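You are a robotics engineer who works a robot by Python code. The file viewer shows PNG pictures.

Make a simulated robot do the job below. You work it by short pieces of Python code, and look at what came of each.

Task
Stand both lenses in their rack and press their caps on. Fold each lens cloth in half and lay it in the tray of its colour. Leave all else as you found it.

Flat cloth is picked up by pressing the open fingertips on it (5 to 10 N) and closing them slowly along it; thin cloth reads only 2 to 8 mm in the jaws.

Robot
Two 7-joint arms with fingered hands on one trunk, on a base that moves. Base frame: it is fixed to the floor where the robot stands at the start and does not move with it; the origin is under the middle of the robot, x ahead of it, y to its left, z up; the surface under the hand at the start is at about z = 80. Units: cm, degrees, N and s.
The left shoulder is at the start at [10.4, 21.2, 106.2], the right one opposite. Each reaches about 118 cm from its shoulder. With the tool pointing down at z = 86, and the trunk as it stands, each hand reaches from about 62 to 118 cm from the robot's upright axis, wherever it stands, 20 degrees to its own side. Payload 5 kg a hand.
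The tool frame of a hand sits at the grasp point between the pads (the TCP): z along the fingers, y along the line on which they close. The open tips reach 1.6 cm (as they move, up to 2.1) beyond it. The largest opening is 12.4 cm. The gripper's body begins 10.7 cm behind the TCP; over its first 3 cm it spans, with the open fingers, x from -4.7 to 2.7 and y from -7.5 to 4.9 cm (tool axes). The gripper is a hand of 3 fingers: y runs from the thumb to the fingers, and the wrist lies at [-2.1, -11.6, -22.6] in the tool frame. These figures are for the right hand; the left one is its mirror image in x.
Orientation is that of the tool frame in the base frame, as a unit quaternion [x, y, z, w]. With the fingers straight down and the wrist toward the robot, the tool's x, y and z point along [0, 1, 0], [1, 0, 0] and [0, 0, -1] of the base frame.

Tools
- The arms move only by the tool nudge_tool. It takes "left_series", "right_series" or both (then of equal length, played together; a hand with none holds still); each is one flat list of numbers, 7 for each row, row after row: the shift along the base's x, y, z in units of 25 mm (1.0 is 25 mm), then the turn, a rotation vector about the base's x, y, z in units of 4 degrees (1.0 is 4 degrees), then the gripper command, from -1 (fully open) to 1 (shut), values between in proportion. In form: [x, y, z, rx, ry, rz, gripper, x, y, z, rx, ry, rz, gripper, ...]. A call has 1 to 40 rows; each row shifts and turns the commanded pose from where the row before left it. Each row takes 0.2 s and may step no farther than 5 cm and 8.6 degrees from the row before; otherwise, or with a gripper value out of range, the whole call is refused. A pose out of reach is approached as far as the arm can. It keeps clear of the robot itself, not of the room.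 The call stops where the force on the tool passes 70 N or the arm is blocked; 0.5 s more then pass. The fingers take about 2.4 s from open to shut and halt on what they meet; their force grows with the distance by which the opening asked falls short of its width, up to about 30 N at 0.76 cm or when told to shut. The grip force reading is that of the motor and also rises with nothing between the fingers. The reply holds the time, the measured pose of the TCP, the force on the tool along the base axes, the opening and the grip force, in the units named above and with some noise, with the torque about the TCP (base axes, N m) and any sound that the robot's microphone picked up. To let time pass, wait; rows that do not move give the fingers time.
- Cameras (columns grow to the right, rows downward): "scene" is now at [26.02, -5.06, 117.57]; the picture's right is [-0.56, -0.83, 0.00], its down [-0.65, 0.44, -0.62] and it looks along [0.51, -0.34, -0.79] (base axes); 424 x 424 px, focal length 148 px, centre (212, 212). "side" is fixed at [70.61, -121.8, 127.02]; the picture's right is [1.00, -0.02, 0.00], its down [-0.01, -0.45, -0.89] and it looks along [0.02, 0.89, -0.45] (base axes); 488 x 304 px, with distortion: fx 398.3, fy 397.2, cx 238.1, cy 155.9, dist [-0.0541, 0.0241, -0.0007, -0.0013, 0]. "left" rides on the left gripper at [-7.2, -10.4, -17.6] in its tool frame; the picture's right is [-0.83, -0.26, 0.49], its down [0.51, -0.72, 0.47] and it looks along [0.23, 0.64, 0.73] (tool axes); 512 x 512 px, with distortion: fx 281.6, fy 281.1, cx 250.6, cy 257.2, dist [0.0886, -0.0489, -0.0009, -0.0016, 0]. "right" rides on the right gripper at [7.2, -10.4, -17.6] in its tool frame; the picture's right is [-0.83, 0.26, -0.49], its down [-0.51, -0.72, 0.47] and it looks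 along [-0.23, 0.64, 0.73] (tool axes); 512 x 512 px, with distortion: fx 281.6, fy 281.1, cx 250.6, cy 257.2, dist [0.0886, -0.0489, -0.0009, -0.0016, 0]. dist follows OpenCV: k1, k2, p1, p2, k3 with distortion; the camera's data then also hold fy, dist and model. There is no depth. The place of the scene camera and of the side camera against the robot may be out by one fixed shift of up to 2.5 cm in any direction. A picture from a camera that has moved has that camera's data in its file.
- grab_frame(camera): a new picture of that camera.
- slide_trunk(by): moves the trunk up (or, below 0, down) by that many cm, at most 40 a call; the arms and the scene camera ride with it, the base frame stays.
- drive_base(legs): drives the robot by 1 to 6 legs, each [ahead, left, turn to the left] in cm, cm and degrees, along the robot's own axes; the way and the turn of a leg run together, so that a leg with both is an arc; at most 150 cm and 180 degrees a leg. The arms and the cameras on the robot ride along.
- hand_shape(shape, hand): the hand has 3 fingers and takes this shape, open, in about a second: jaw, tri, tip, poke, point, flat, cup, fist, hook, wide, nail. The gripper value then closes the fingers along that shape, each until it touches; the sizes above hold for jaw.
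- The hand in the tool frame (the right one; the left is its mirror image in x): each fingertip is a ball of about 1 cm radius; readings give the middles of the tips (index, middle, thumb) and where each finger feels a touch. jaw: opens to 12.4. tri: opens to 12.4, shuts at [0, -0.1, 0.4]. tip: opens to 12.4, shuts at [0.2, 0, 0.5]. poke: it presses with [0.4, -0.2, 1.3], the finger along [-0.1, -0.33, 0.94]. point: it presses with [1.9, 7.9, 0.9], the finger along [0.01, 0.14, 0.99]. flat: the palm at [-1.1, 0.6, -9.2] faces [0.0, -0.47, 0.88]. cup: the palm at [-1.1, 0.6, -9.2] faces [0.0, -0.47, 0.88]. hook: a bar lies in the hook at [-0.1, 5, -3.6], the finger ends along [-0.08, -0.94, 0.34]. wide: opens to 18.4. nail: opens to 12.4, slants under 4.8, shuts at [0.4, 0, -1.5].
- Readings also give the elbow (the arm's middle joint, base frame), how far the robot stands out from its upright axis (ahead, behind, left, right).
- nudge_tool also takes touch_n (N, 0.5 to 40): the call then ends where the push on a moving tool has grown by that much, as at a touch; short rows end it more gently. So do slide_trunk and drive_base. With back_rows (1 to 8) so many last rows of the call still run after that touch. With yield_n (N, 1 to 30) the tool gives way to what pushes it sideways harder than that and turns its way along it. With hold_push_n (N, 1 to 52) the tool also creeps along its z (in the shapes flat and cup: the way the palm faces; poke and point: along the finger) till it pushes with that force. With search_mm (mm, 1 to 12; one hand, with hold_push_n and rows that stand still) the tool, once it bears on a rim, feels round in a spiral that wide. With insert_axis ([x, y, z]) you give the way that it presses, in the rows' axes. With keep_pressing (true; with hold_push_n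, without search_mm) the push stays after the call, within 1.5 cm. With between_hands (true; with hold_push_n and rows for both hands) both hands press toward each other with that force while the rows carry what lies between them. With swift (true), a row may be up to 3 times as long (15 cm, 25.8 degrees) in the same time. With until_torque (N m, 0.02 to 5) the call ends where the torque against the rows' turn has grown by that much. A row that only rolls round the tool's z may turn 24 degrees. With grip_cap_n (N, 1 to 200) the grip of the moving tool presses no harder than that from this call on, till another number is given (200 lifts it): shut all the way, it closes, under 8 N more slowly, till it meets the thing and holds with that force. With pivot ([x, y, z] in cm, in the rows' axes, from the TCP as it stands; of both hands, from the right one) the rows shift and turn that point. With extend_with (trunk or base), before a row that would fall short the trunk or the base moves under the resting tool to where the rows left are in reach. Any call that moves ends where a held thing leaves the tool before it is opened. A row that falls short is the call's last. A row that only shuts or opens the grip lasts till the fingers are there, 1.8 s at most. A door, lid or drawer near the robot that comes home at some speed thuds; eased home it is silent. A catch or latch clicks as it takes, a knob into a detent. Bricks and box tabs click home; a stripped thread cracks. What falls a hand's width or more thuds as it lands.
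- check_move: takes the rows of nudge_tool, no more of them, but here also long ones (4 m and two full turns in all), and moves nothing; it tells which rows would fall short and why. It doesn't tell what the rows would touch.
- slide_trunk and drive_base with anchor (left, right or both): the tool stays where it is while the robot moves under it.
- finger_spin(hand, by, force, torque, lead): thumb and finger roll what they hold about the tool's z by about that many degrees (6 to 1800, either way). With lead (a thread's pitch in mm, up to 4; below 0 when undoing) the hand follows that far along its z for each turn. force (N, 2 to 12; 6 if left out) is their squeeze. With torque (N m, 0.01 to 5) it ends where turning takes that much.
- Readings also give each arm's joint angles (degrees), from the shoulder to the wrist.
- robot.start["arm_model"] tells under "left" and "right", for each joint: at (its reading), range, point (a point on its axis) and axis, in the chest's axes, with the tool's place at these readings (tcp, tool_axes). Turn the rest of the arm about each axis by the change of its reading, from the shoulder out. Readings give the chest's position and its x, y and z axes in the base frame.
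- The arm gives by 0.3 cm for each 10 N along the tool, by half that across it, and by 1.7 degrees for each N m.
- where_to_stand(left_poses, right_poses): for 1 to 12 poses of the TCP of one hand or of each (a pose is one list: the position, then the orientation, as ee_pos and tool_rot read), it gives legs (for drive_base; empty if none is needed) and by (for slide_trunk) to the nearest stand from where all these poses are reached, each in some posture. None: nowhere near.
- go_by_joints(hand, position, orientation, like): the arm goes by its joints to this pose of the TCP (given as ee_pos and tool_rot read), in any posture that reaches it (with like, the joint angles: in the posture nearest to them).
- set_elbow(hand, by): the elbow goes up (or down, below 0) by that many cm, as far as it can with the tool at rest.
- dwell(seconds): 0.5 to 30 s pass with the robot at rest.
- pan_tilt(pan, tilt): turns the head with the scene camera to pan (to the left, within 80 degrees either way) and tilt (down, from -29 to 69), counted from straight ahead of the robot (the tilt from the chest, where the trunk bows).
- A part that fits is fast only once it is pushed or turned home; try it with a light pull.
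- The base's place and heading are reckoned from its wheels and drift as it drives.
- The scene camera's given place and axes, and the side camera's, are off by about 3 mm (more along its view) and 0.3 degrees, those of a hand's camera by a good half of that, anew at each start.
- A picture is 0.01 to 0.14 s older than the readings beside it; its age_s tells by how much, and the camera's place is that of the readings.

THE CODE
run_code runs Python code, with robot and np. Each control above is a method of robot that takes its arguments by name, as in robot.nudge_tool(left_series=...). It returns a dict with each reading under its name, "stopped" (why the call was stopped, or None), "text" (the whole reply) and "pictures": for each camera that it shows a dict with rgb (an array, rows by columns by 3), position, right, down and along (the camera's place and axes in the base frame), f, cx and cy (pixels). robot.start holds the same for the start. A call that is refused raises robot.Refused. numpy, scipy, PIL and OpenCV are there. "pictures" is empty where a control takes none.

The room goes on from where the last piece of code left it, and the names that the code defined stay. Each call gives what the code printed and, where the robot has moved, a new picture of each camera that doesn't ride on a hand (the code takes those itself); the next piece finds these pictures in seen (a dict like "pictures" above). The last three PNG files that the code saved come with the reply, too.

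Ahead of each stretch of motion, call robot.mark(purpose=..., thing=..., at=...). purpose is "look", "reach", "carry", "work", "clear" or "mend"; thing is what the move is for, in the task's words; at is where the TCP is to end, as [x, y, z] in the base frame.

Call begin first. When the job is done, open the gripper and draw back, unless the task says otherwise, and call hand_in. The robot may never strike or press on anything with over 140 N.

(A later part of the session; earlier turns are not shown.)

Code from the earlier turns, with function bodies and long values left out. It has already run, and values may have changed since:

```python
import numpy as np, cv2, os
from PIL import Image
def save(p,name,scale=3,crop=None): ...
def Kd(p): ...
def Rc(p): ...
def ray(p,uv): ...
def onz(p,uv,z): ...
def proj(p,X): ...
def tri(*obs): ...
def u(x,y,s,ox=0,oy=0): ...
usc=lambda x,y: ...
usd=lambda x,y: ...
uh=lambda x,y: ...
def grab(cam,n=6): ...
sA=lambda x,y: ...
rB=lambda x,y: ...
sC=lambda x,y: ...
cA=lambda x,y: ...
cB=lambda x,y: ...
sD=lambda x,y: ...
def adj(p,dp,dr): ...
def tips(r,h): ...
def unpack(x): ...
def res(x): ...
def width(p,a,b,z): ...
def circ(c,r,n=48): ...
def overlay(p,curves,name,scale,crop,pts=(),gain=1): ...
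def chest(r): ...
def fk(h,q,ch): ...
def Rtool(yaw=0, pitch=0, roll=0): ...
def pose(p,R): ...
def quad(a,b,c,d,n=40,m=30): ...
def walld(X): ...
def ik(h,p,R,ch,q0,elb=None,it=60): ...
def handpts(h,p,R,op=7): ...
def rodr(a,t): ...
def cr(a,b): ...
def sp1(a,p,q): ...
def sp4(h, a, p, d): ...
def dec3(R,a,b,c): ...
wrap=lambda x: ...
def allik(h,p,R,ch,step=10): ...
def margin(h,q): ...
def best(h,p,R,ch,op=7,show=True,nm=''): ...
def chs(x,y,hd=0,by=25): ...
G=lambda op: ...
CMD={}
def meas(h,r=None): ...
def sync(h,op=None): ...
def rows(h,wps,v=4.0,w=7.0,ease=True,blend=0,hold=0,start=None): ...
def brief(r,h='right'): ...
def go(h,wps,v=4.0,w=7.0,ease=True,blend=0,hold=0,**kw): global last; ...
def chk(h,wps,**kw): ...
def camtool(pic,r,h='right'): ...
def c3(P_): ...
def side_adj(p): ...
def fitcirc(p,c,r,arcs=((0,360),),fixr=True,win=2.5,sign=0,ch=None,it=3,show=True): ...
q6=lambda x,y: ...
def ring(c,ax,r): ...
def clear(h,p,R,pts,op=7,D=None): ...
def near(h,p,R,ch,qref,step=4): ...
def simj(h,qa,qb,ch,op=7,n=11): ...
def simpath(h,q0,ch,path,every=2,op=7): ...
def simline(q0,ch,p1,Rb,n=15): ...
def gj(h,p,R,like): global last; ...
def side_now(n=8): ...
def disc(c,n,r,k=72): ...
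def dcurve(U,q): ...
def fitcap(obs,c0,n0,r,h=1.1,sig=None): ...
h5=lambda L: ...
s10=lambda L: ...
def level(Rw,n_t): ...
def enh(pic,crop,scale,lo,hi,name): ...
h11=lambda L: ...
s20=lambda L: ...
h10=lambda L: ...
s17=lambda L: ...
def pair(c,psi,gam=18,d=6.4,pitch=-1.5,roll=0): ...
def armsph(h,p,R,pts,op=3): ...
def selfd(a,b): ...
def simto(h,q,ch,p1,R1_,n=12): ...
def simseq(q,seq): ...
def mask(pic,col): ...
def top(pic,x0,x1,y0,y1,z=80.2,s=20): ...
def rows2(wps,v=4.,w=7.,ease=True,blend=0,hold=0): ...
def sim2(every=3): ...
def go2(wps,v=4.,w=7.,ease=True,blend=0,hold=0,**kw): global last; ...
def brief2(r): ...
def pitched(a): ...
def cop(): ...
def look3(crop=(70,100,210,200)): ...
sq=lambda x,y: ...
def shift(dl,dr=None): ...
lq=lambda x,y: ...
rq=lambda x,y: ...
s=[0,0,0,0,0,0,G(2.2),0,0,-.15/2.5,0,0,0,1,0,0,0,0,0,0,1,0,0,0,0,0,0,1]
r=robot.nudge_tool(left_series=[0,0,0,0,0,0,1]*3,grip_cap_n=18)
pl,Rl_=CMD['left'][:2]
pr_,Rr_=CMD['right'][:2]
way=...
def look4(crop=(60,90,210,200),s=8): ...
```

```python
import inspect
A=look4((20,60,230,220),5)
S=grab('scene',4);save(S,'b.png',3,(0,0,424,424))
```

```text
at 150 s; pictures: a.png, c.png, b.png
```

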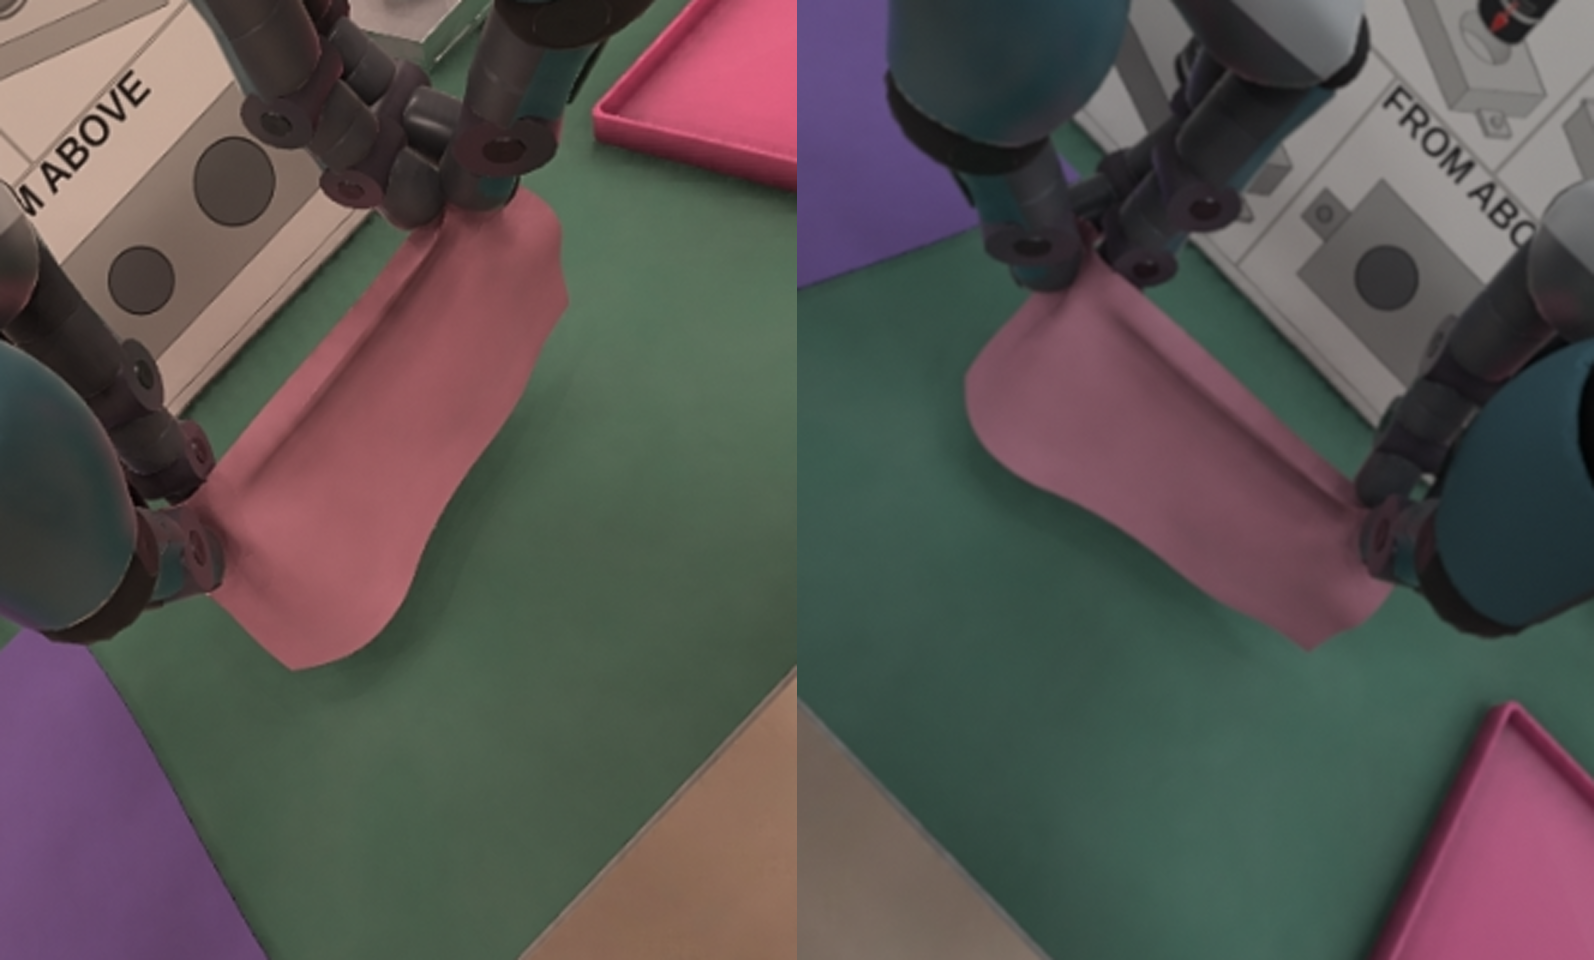

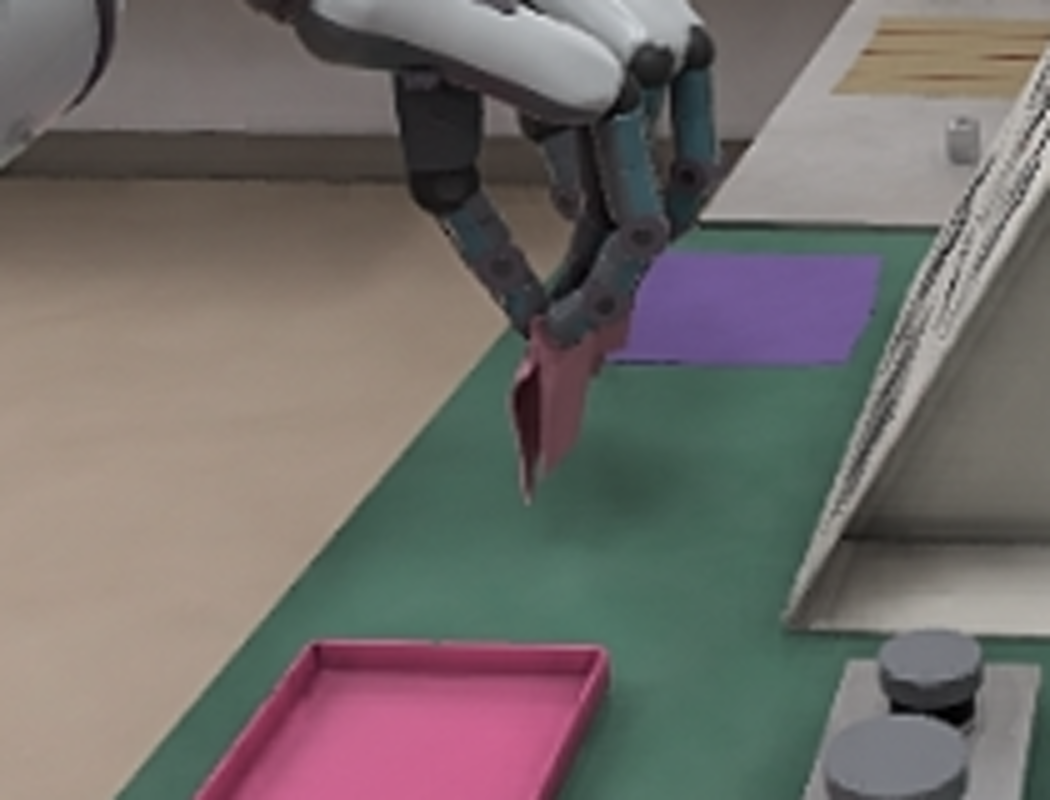

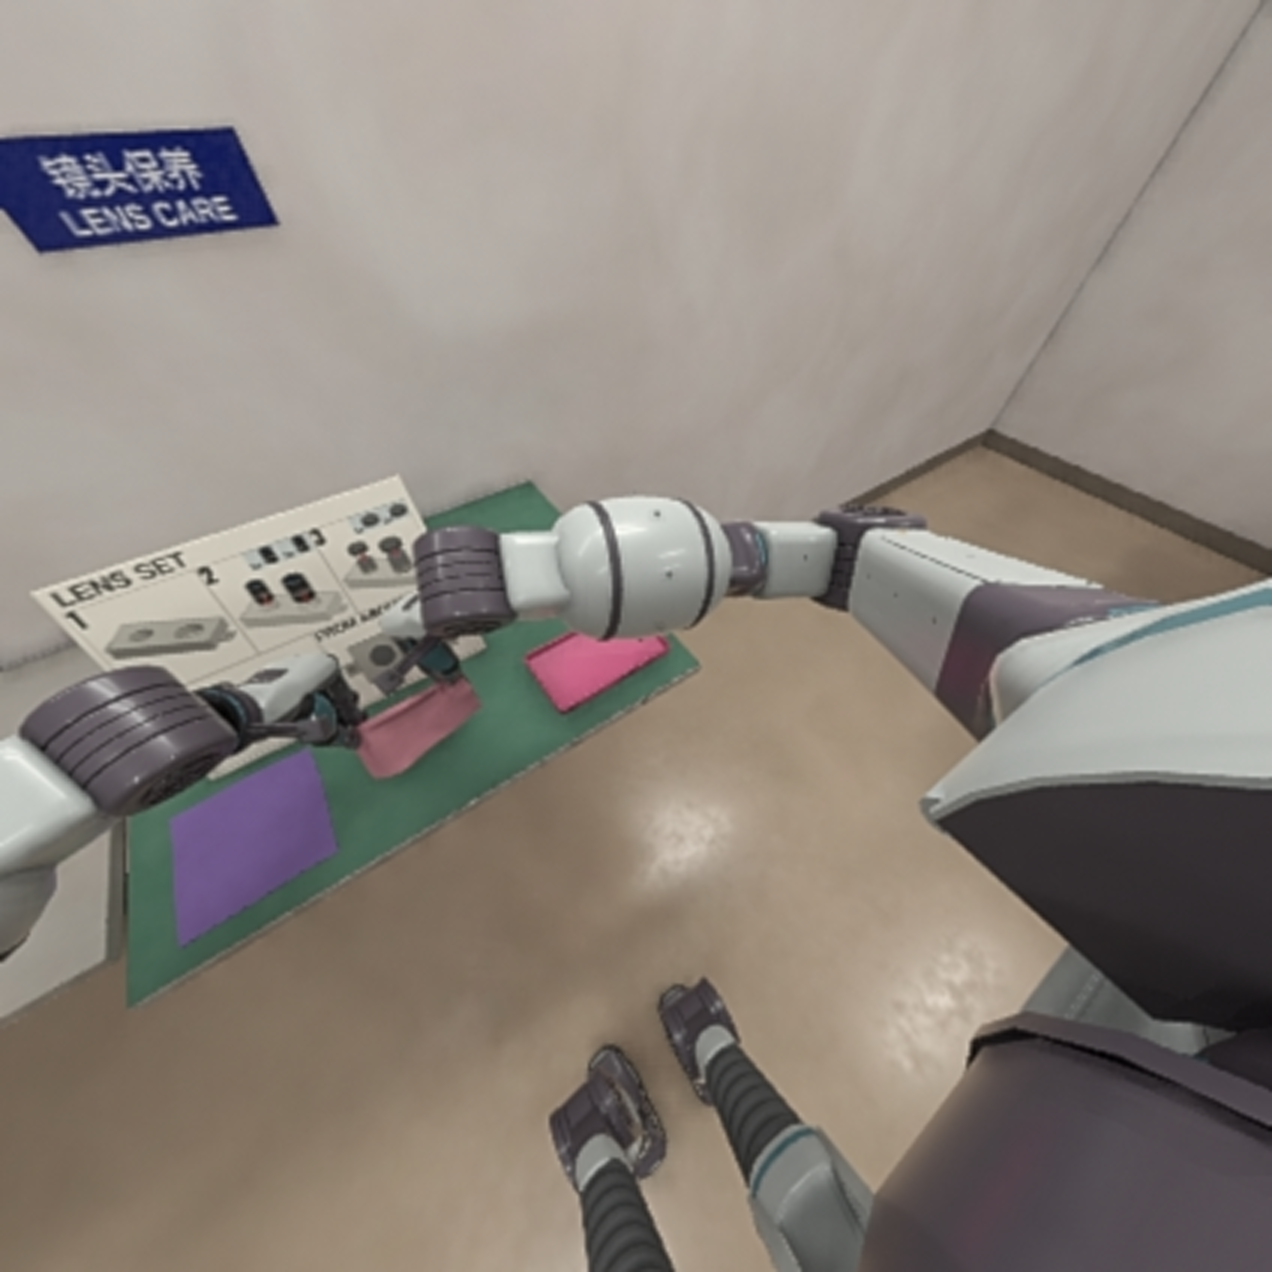

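```python
def pk(xr,zr,dx=0.0,dz=-1.4):
    yc=-60.3-0.047*(xr+0.3-45.35)
    return {'right':(np.array([xr,yc-6.575,zr]),None),'left':(np.array([xr+0.7+dx,yc+6.575,zr+dz]),None)}
wp=[(shift(np.array([3.5,-12,0.5])),None),(pk(54.8,92.4),None),(pk(55.0,90.7),None),(pk(51.7,89.9),None),(pk(48.7,88.4,.2,-1.3),None),(pk(45.7,85.6,.6,-1.0),None)]
wp2=[(pk(43.7,83.6,.9,-.6),None),(pk(42.2,82.8,1.0,-.4),None)]
s,c=rows2(wp+wp2,v=[2.6,2.6,1.2,1.1,1.1,1.1,.8,.8],blend=1.0);print(len(s['left_series'])//7);sim2(3)
print(robot.check_move(**s)['text'])
print([ (j['range']) for j in robot.start['arm_model']['right']['joints']] if 'joints' in robot.start['arm_model']['right'] else robot.start['arm_model']['right'])
```

```text
31
 l [ 49.6 -25.7  91.2] [ 80  53 -80 126  37 -67  59] e0.0 (11.8, 29.5) r [ 48.7 -38.8  92.6] [ 70  41 -67 124  33 -80  54] e0.0 (12.3, 30.2) self 3.2
 l [ 51.6 -32.5  91.5] [ 81  44 -81 121  36 -71  60] e0.0 (9.7, 27.4) r [ 50.7 -45.7  92.9] [ 70  48 -65 123  38 -73  49] e0.0 (10.4, 28.7) self 3.2
 l [ 53.3 -39.9  91.6] [ 83  34 -81 115  35 -74  62] e0.0 (7.7, 25.5) r [ 52.4 -53.1  93. ] [ 70  55 -63 120  44 -66  42] e0.0 (10.7, 28.9) self 3.2
 l [ 54.5 -47.5  91.3] [ 84  25 -82 107  34 -76  63] e0.0 (6.1, 23.8) r [ 53.7 -60.6  92.7] [ 70  61 -62 116  50 -59  35] e0.0 (14.5, 31.0) self 3.2
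 l [ 55.5 -53.8  90.5] [ 84  17 -82 100  34 -76  63] e0.0 (7.9, 22.1) r [ 54.8 -67.   91.9] [ 69  65 -61 111  56 -54  27] e0.0 (19.3, 33.6) self 3.2
 l [ 53.7 -54.1  88.8] [ 83  17 -83 101  32 -76  65] e0.0 (8.7, 22.6) r [ 53.  -67.3  90.2] [ 67  66 -62 112  54 -52  29] e0.0 (20.0, 34.4) self 3.2
 l [ 50.9 -54.   87.7] [ 81  17 -84 104  29 -78  68] e0.0 (10.1, 24.2) r [ 50.1 -67.1  89.1] [ 64  69 -62 116  51 -50  32] e0.0 (20.9, 35.9) self 3.2
 l [ 48.5 -53.8  86.1] [ 80  18 -86 106  27 -79  70] e0.0 (11.0, 25.0) r [ 47.4 -67.   87.2] [ 62  71 -63 118  48 -48  34] e0.0 (21.6, 37.0) self 3.2
 l [ 46.6 -53.7  84.3] [ 78  18 -87 107  25 -79  71] e0.0 (11.7, 25.5) r [ 45.3 -66.9  85.2] [ 59  72 -64 120  45 -46  37] e0.0 (22.1, 37.7) self 3.2
 l [ 45.2 -53.7  83. ] [ 77  18 -88 108  23 -79  72] e0.0 (12.2, 26.0) r [ 43.6 -66.8  83.6] [ 57  73 -64 121  41 -44  39] e0.0 (22.5, 38.3) self 3.2
 l [ 43.9 -53.6  82.4] [ 76  18 -89 109  22 -80  73] e0.0 (12.9, 26.6) r [ 42.2 -66.7  82.8] [ 55  74 -65 122  39 -44  41] e0.0 (23.0, 38.9) self 3.2
every row is in reach
left fingertips at the last pose, as now bent (base frame): [[43.8, -54.7, 81.9], [44.8, -52.3, 81.9], [42.7, -53.1, 82.0]]
right fingertips at the last pose, as now bent (base frame): [[42.9, -65.7, 82.4], [43.4, -68.0, 82.4], [41.5, -66.9, 82.6]]
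{'at': [50.81, 146.68, -44.67, 115.25, -10.32, 25.28, 135.95], 'range': [[-66.0, 170.0], [-23.0, 147.0], [-147.0, 147.0], [2.0, 144.0], [-164.0, 164.0], [-115.0, 115.0], [-172.0, 172.0]], 'point': [[2.0, -12.8, 0.0], [2.0, -21.17, 0.0], [-7.3, -29.06, 7.58], [-26.29, -49.57, 26.36], [-13.78, -56.45, 29.29], [14.85, -65.37, 30.87], [20.15, -65.37, 29.39]], 'axis': [[0.0, -1.0, 0.0], [-0.6319, 0.0, -0.775], [-0.6476, -0.5494, 0.528], [0.1415, 0.5942, 0.7918], [0.9534, -0.297, 0.0525], [0.187, 0.7185, 0.6699], [0.9632, 0.0, -0.2688]], 'slides': [False, False, False, False, False, False, False], 'tcp': [37.75, -63.23, 19.99], 'tool_axes': [[0.0001, 1.0, 0.0003], [0.7943, -0.0003, 0.6075], [0.6075, 0.0002, -0.7943]]}
at 152 s; pictures: scene, side
```

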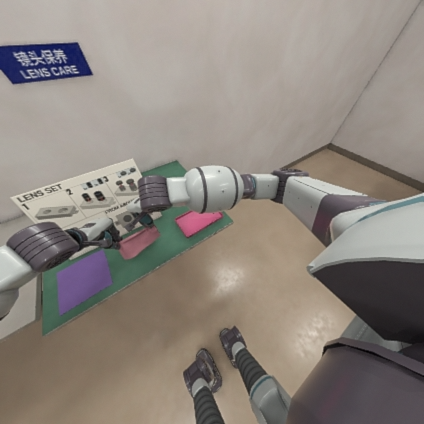

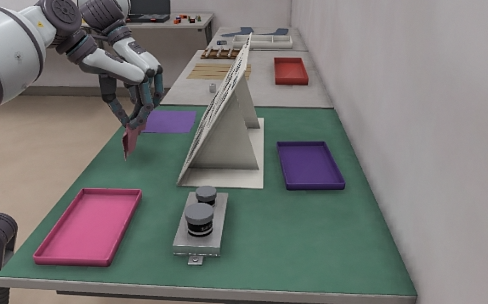

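```python
robot.mark(purpose='carry',thing='pink lens cloth',at=[43.0,-60.2,82.6])
r=go2(wp,v=[2.6,2.6,1.2,1.1,1.1,1.1],blend=1.0)
A=look4((20,140,190,280),7)
```

```text
t 157.4 stopped None
  left [ 47.11 -53.74  84.56] err [ 0.11  0.02 -0.04] F [-0.4, -0.7, -1.0] w 0.0 grip 17.7 q [ 78  18 -86 107  25 -79  71]
     tips [[-1.11, 0.3, 0.51], [1.54, 0.21, 0.49], [-0.07, -1.31, 0.42]] touch None
  right [ 45.6  -66.99  85.63] err [-0.1  -0.08  0.03] F [0.0, -0.4, -0.4] w 0.3 grip 15.4 q [ 59  72 -63 120  46 -46  36]
     tips [[0.68, 0.95, 0.38], [-1.6, 0.9, 0.36], [0.06, -0.69, 0.25]] touch None
at 159 s; pictures: scene, side, a.png, c.png
```

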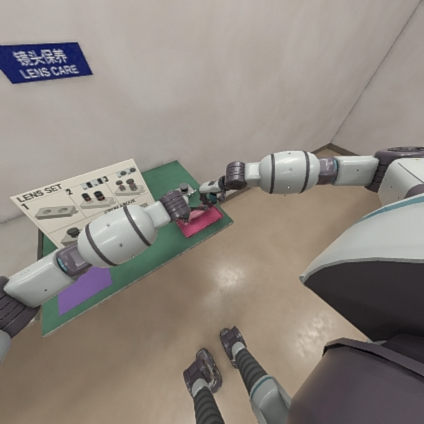

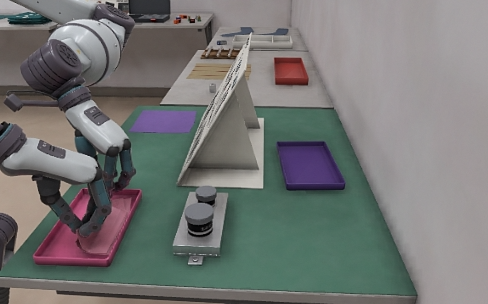

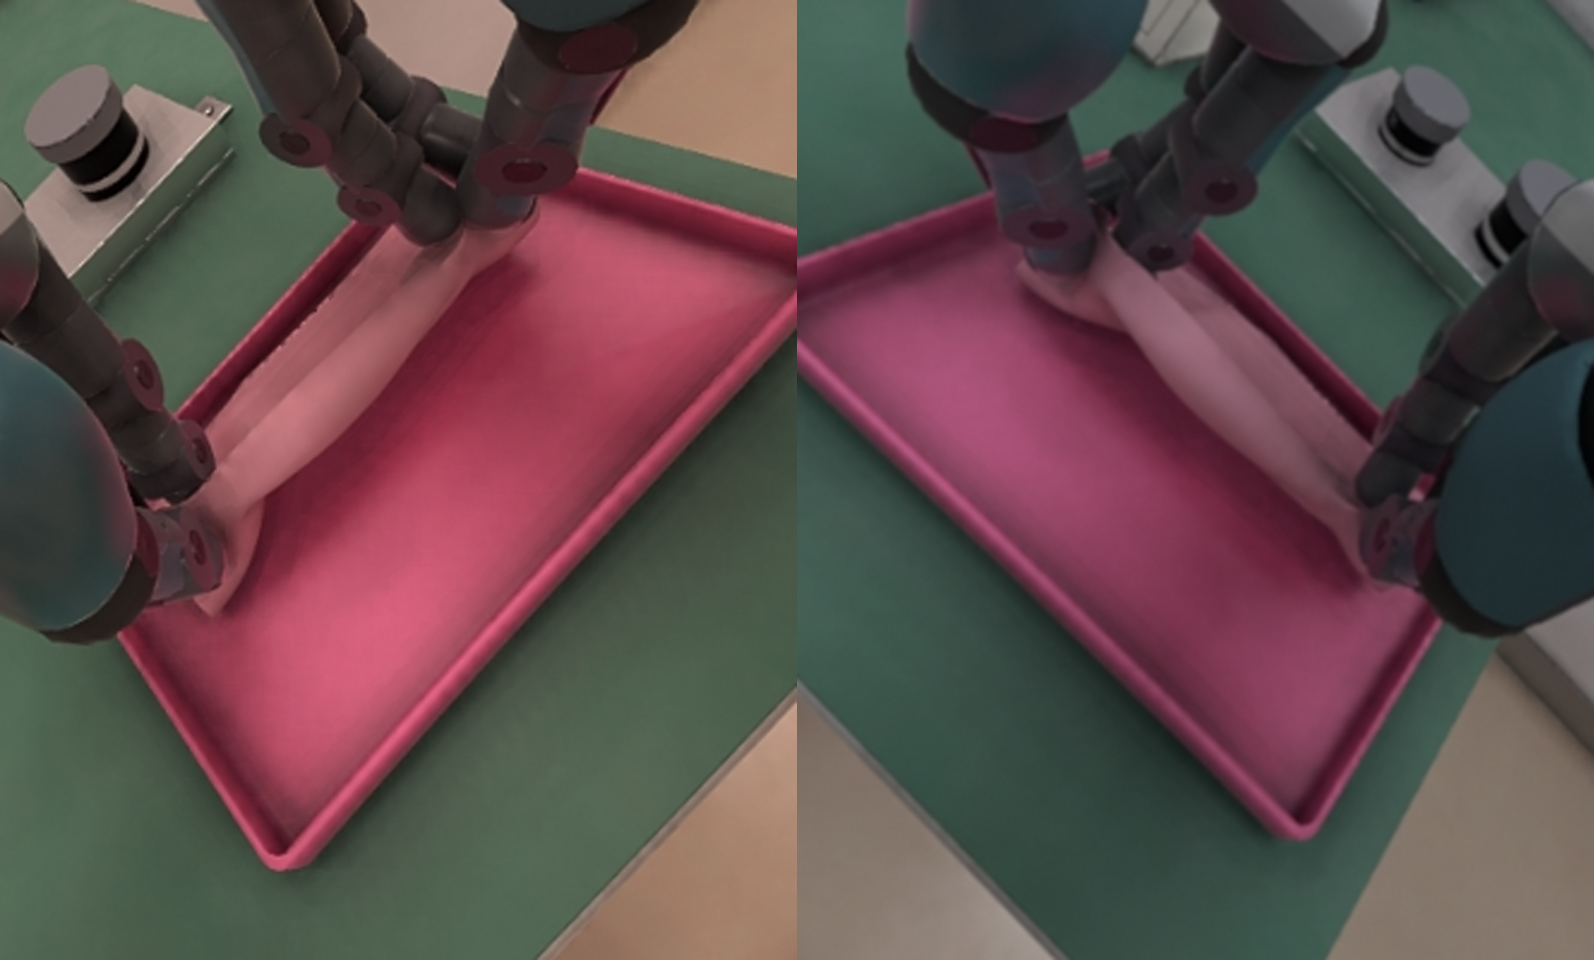

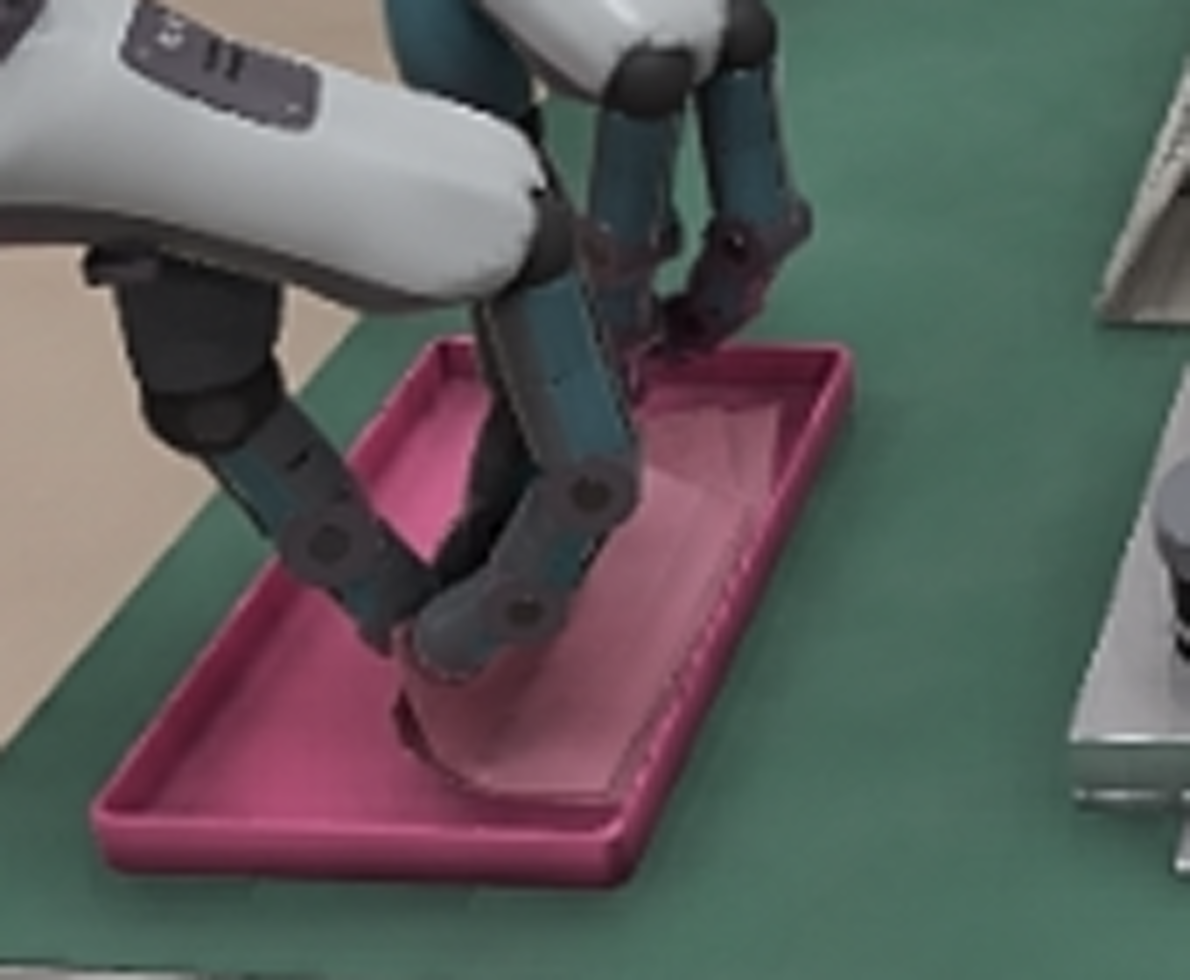

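```python
for nm,(x,y),z in [('Lcorner',(780,403),80.5),('Lcorner top',(720,405),80.7),('Rcorner',(615,797),80.7),('R bend',(470,790),80.7),('rim fl',(848,350),81.75),('rim nl',(438,343),81.75),('rim nr',(97,812),81.75),('rim fr',(622,838),81.75)]:
    print(nm,onz(A['side'],u(x,y,7,20,140),z))
Image.fromarray(top(A['side'],36,56,-74,-46,80.6,30)).save('b.png')
save(A['side'],'c.png',16,(95,180,150,230))
```

```text
Lcorner [ 50.24 -50.92  80.5 ]
Lcorner top [ 48.56 -51.32  80.7 ]
Rcorner [ 50.19 -68.92  80.7 ]
R bend [ 46.57 -68.64  80.7 ]
rim fl [ 52.22 -49.94  81.75]
rim nl [ 39.66 -49.4   81.75]
rim nr [ 38.52 -70.64  81.75]
rim fr [ 51.23 -71.59  81.75]
at 159 s; pictures: b.png, c.png
```

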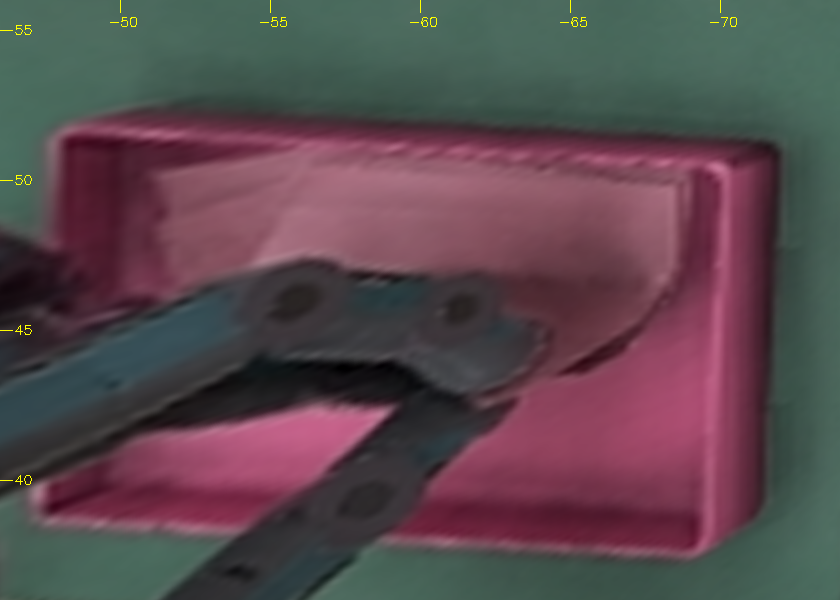

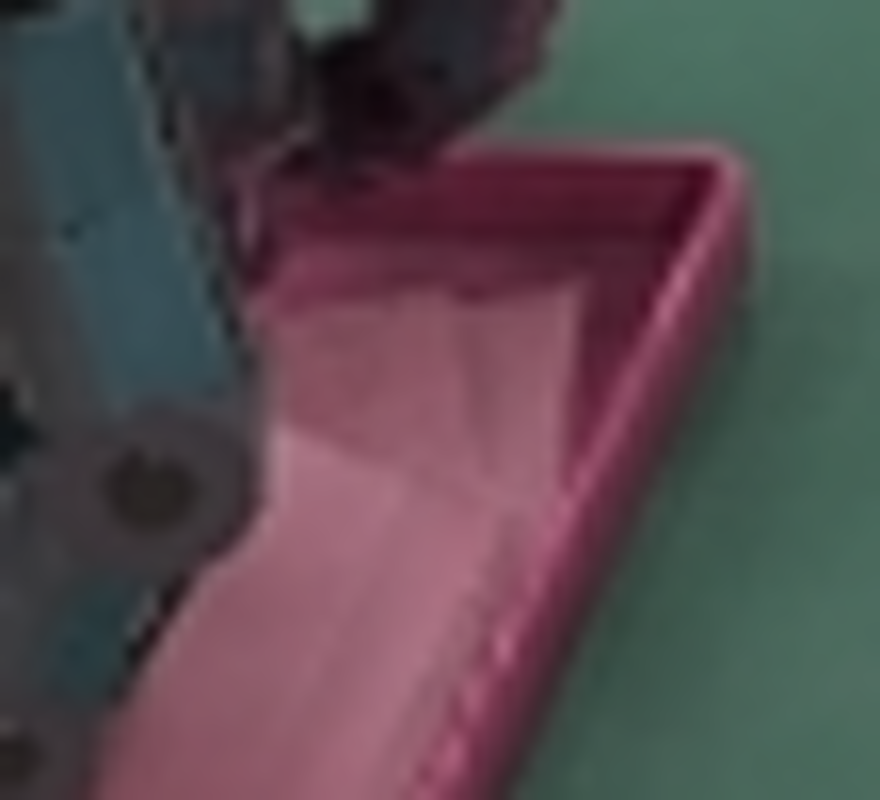

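```python
r=go2([(pk(43.7,83.9,.9,-.7),None),(pk(42.4,82.9,1.0,-.4),None)],v=.8,blend=.5)
A=look4((20,140,190,280),7)
```

```text
t 162.7 stopped None
  left [ 44.08 -53.6   82.49] err [-0.02  0.   -0.01] F [0.4, -0.2, 0.7] w 0.0 grip 17.9 q [ 76  18 -88 109  22 -80  73]
     tips [[-1.11, 0.3, 0.51], [1.54, 0.21, 0.49], [-0.07, -1.31, 0.42]] touch None
  right [ 42.36 -66.58  82.95] err [-0.04  0.17  0.05] F [-0.5, -0.3, -0.5] w 0.3 grip 14.9 q [ 54  74 -64 122  40 -44  40]
     tips [[0.68, 0.95, 0.38], [-1.6, 0.9, 0.36], [0.06, -0.69, 0.25]] touch None
at 164 s; pictures: scene, side, a.png, c.png
```

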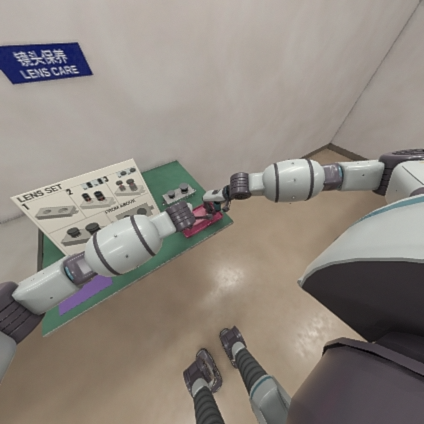

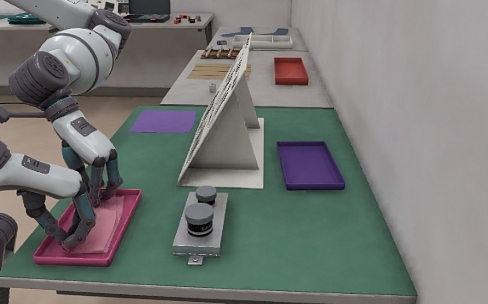

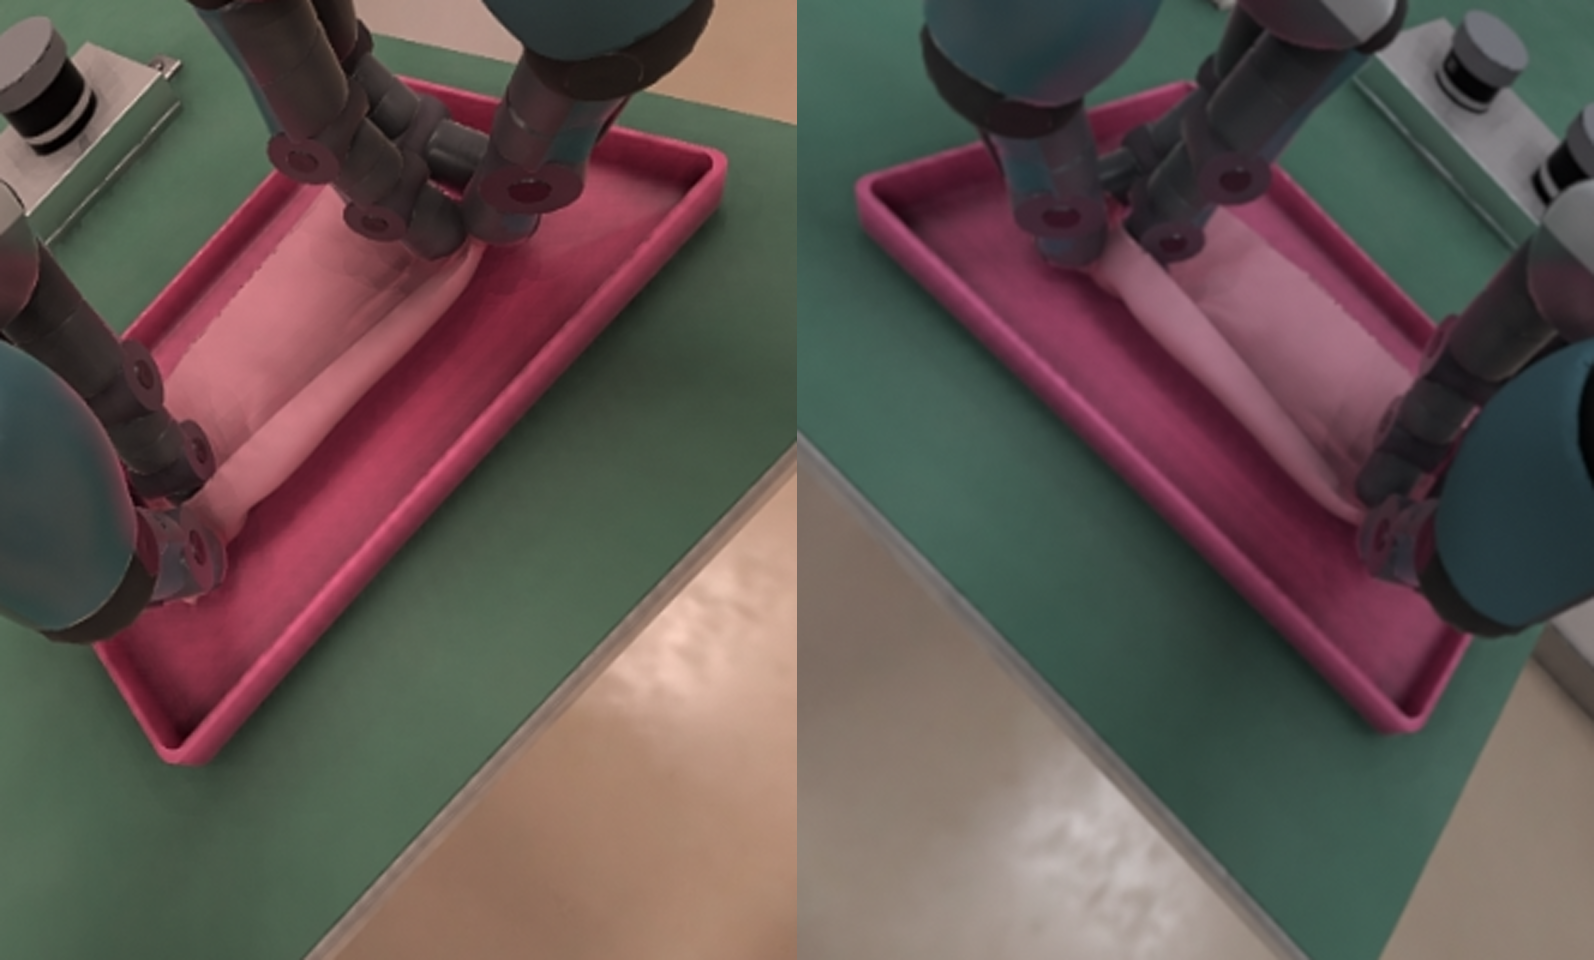

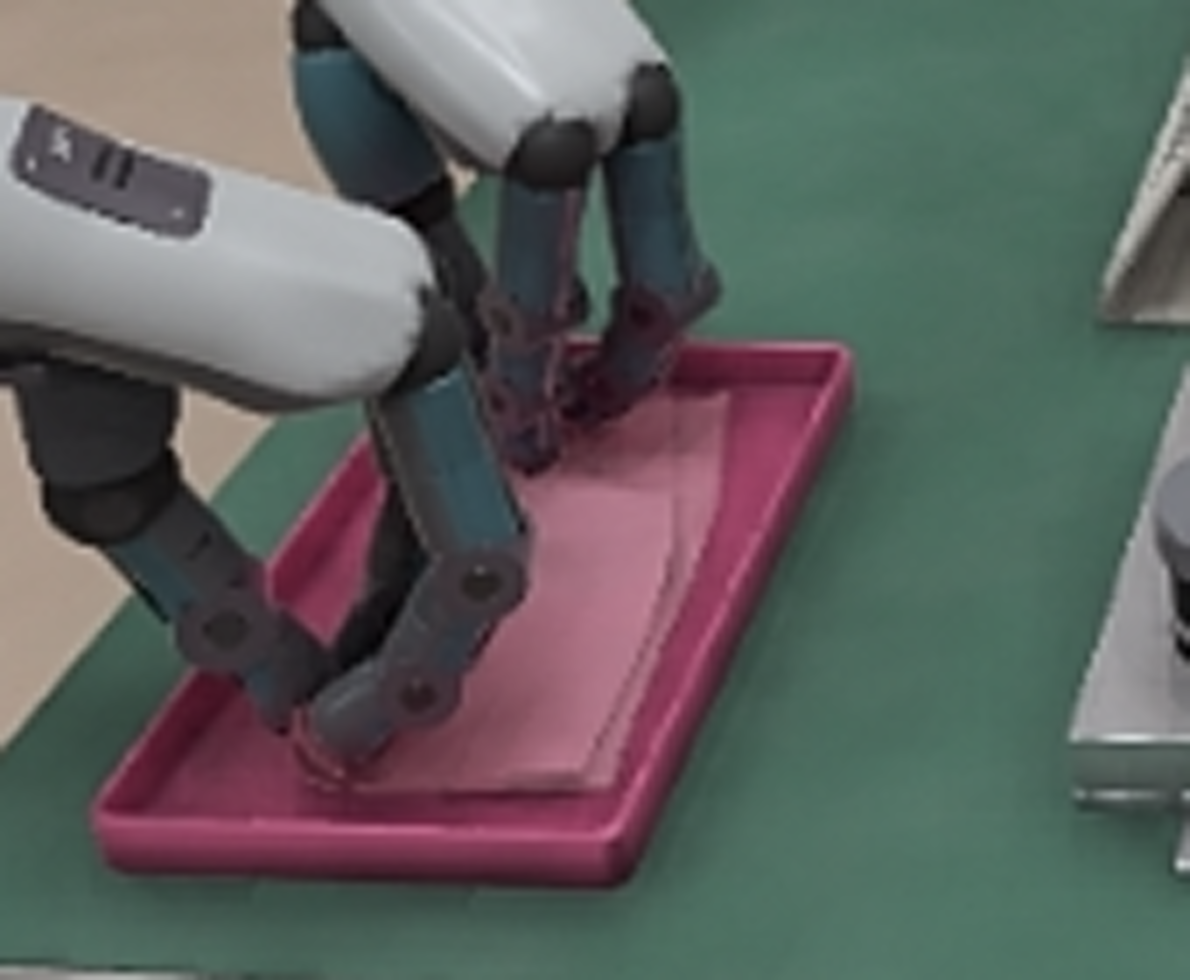

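```python
robot.mark(purpose='clear',thing='pink lens cloth',at=[42.0,-60.2,89])
for h in CMD: CMD[h][2]=2.8
a=shift(np.array([-.15,0,.15]));b=shift(np.array([-.7,0,1.0]));c=shift(np.array([-1.9,0,2.4]));d=shift(np.array([-2.0,0,6.5]))
r=go2([(a,2.8),(b,2.8),(c,3.2),(d,4.5)],v=[.08,.4,.7,1.6],ease=False)
A=look4((20,140,190,280),7)
```

```text
t 167.2 stopped None
  left [ 42.   -53.67  89.02] err [-0.1  -0.07  0.02] F [-0.6, -0.5, 0.1] w 4.32 grip 0.1 q [ 79  17 -86 115  26 -87  74]
     tips [[-0.79, 3.16, 0.56], [1.53, 3.18, 0.51], [-0.08, -3.33, 0.35]] touch None
  right [ 40.25 -66.62  89.25] err [-0.15  0.13 -0.15] F [0.3, 0.3, -0.5] w 4.32 grip 0.1 q [ 57  79 -61 128  45 -47  40]
     tips [[0.72, 3.25, 0.52], [-1.62, 3.17, 0.45], [0.07, -3.3, 0.3]] touch None
at 167 s; pictures: scene, side, a.png, c.png
```

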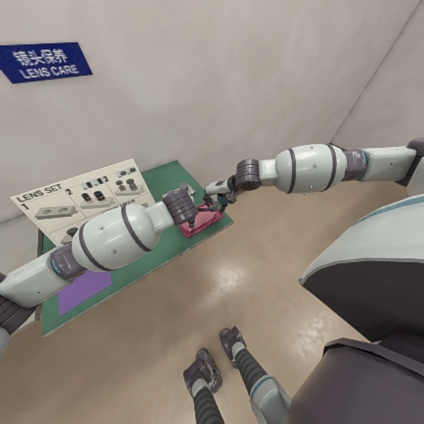

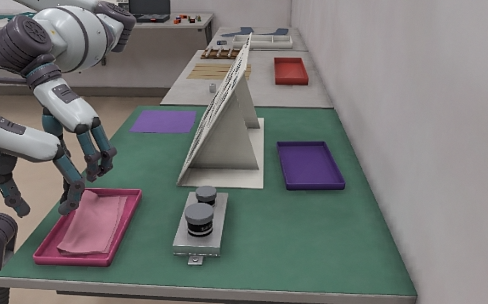

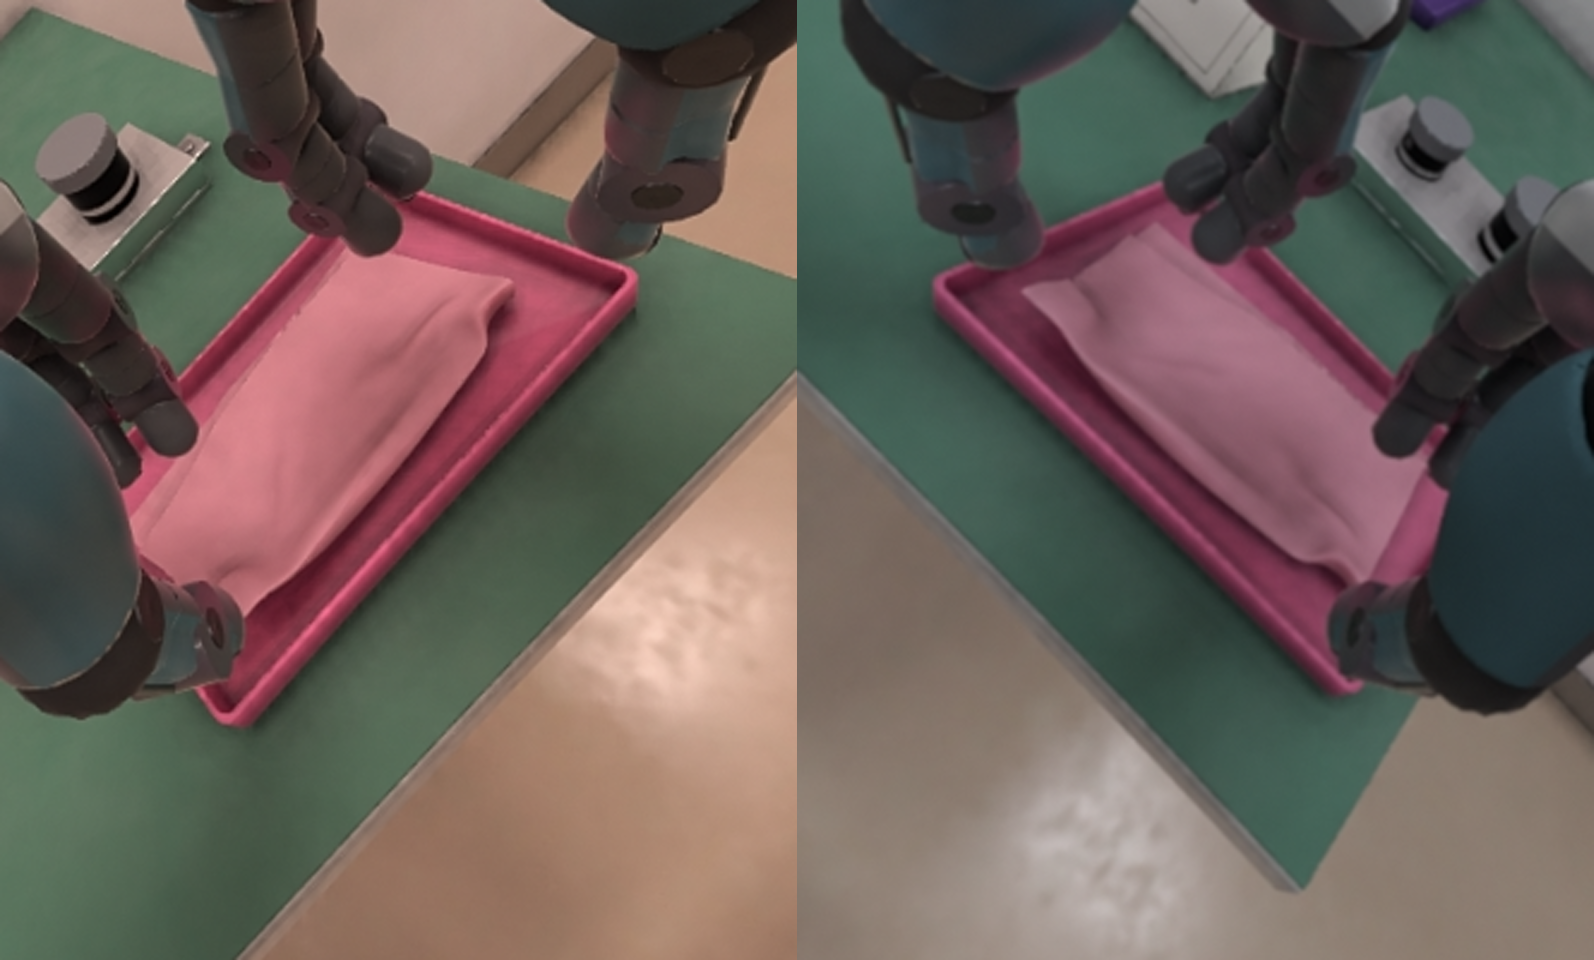

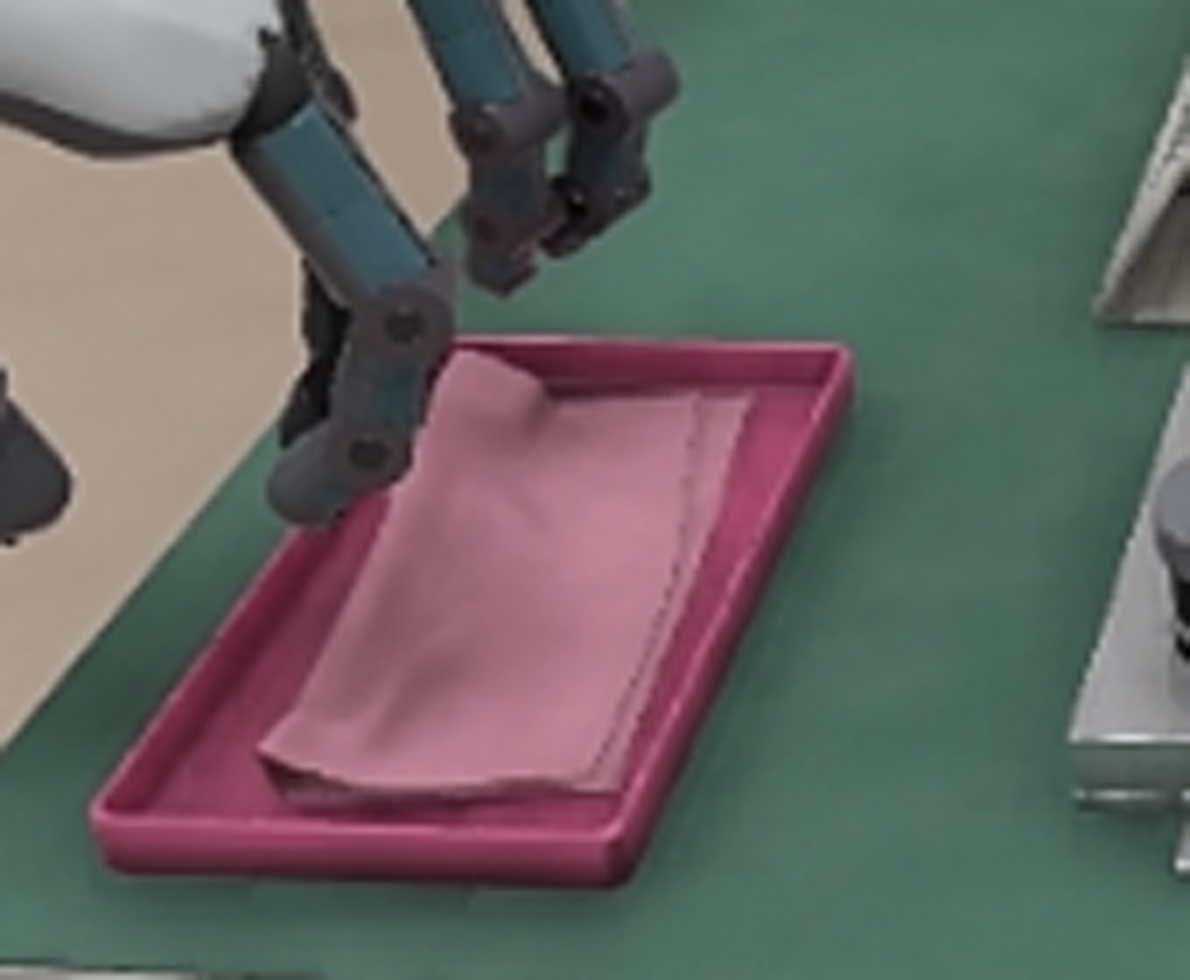

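```python
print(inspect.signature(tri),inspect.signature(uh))
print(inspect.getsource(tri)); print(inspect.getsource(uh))
B={c:grab(c,4) for c in('left','right')};B['side']=side_now(6)
save(B['right'],'a.png',6,(70,170,270,370));save(B['left'],'b.png',6,(220,180,420,380));save(B['side'],'c.png',12,(45,180,145,265))
```

```text
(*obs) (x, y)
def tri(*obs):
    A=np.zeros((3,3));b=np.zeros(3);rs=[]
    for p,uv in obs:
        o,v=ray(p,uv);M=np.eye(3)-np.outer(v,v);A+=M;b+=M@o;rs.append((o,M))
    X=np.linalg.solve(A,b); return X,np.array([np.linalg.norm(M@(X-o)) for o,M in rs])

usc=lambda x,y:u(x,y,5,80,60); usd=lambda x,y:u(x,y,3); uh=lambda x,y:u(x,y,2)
at 167 s; pictures: a.png, b.png, c.png
```

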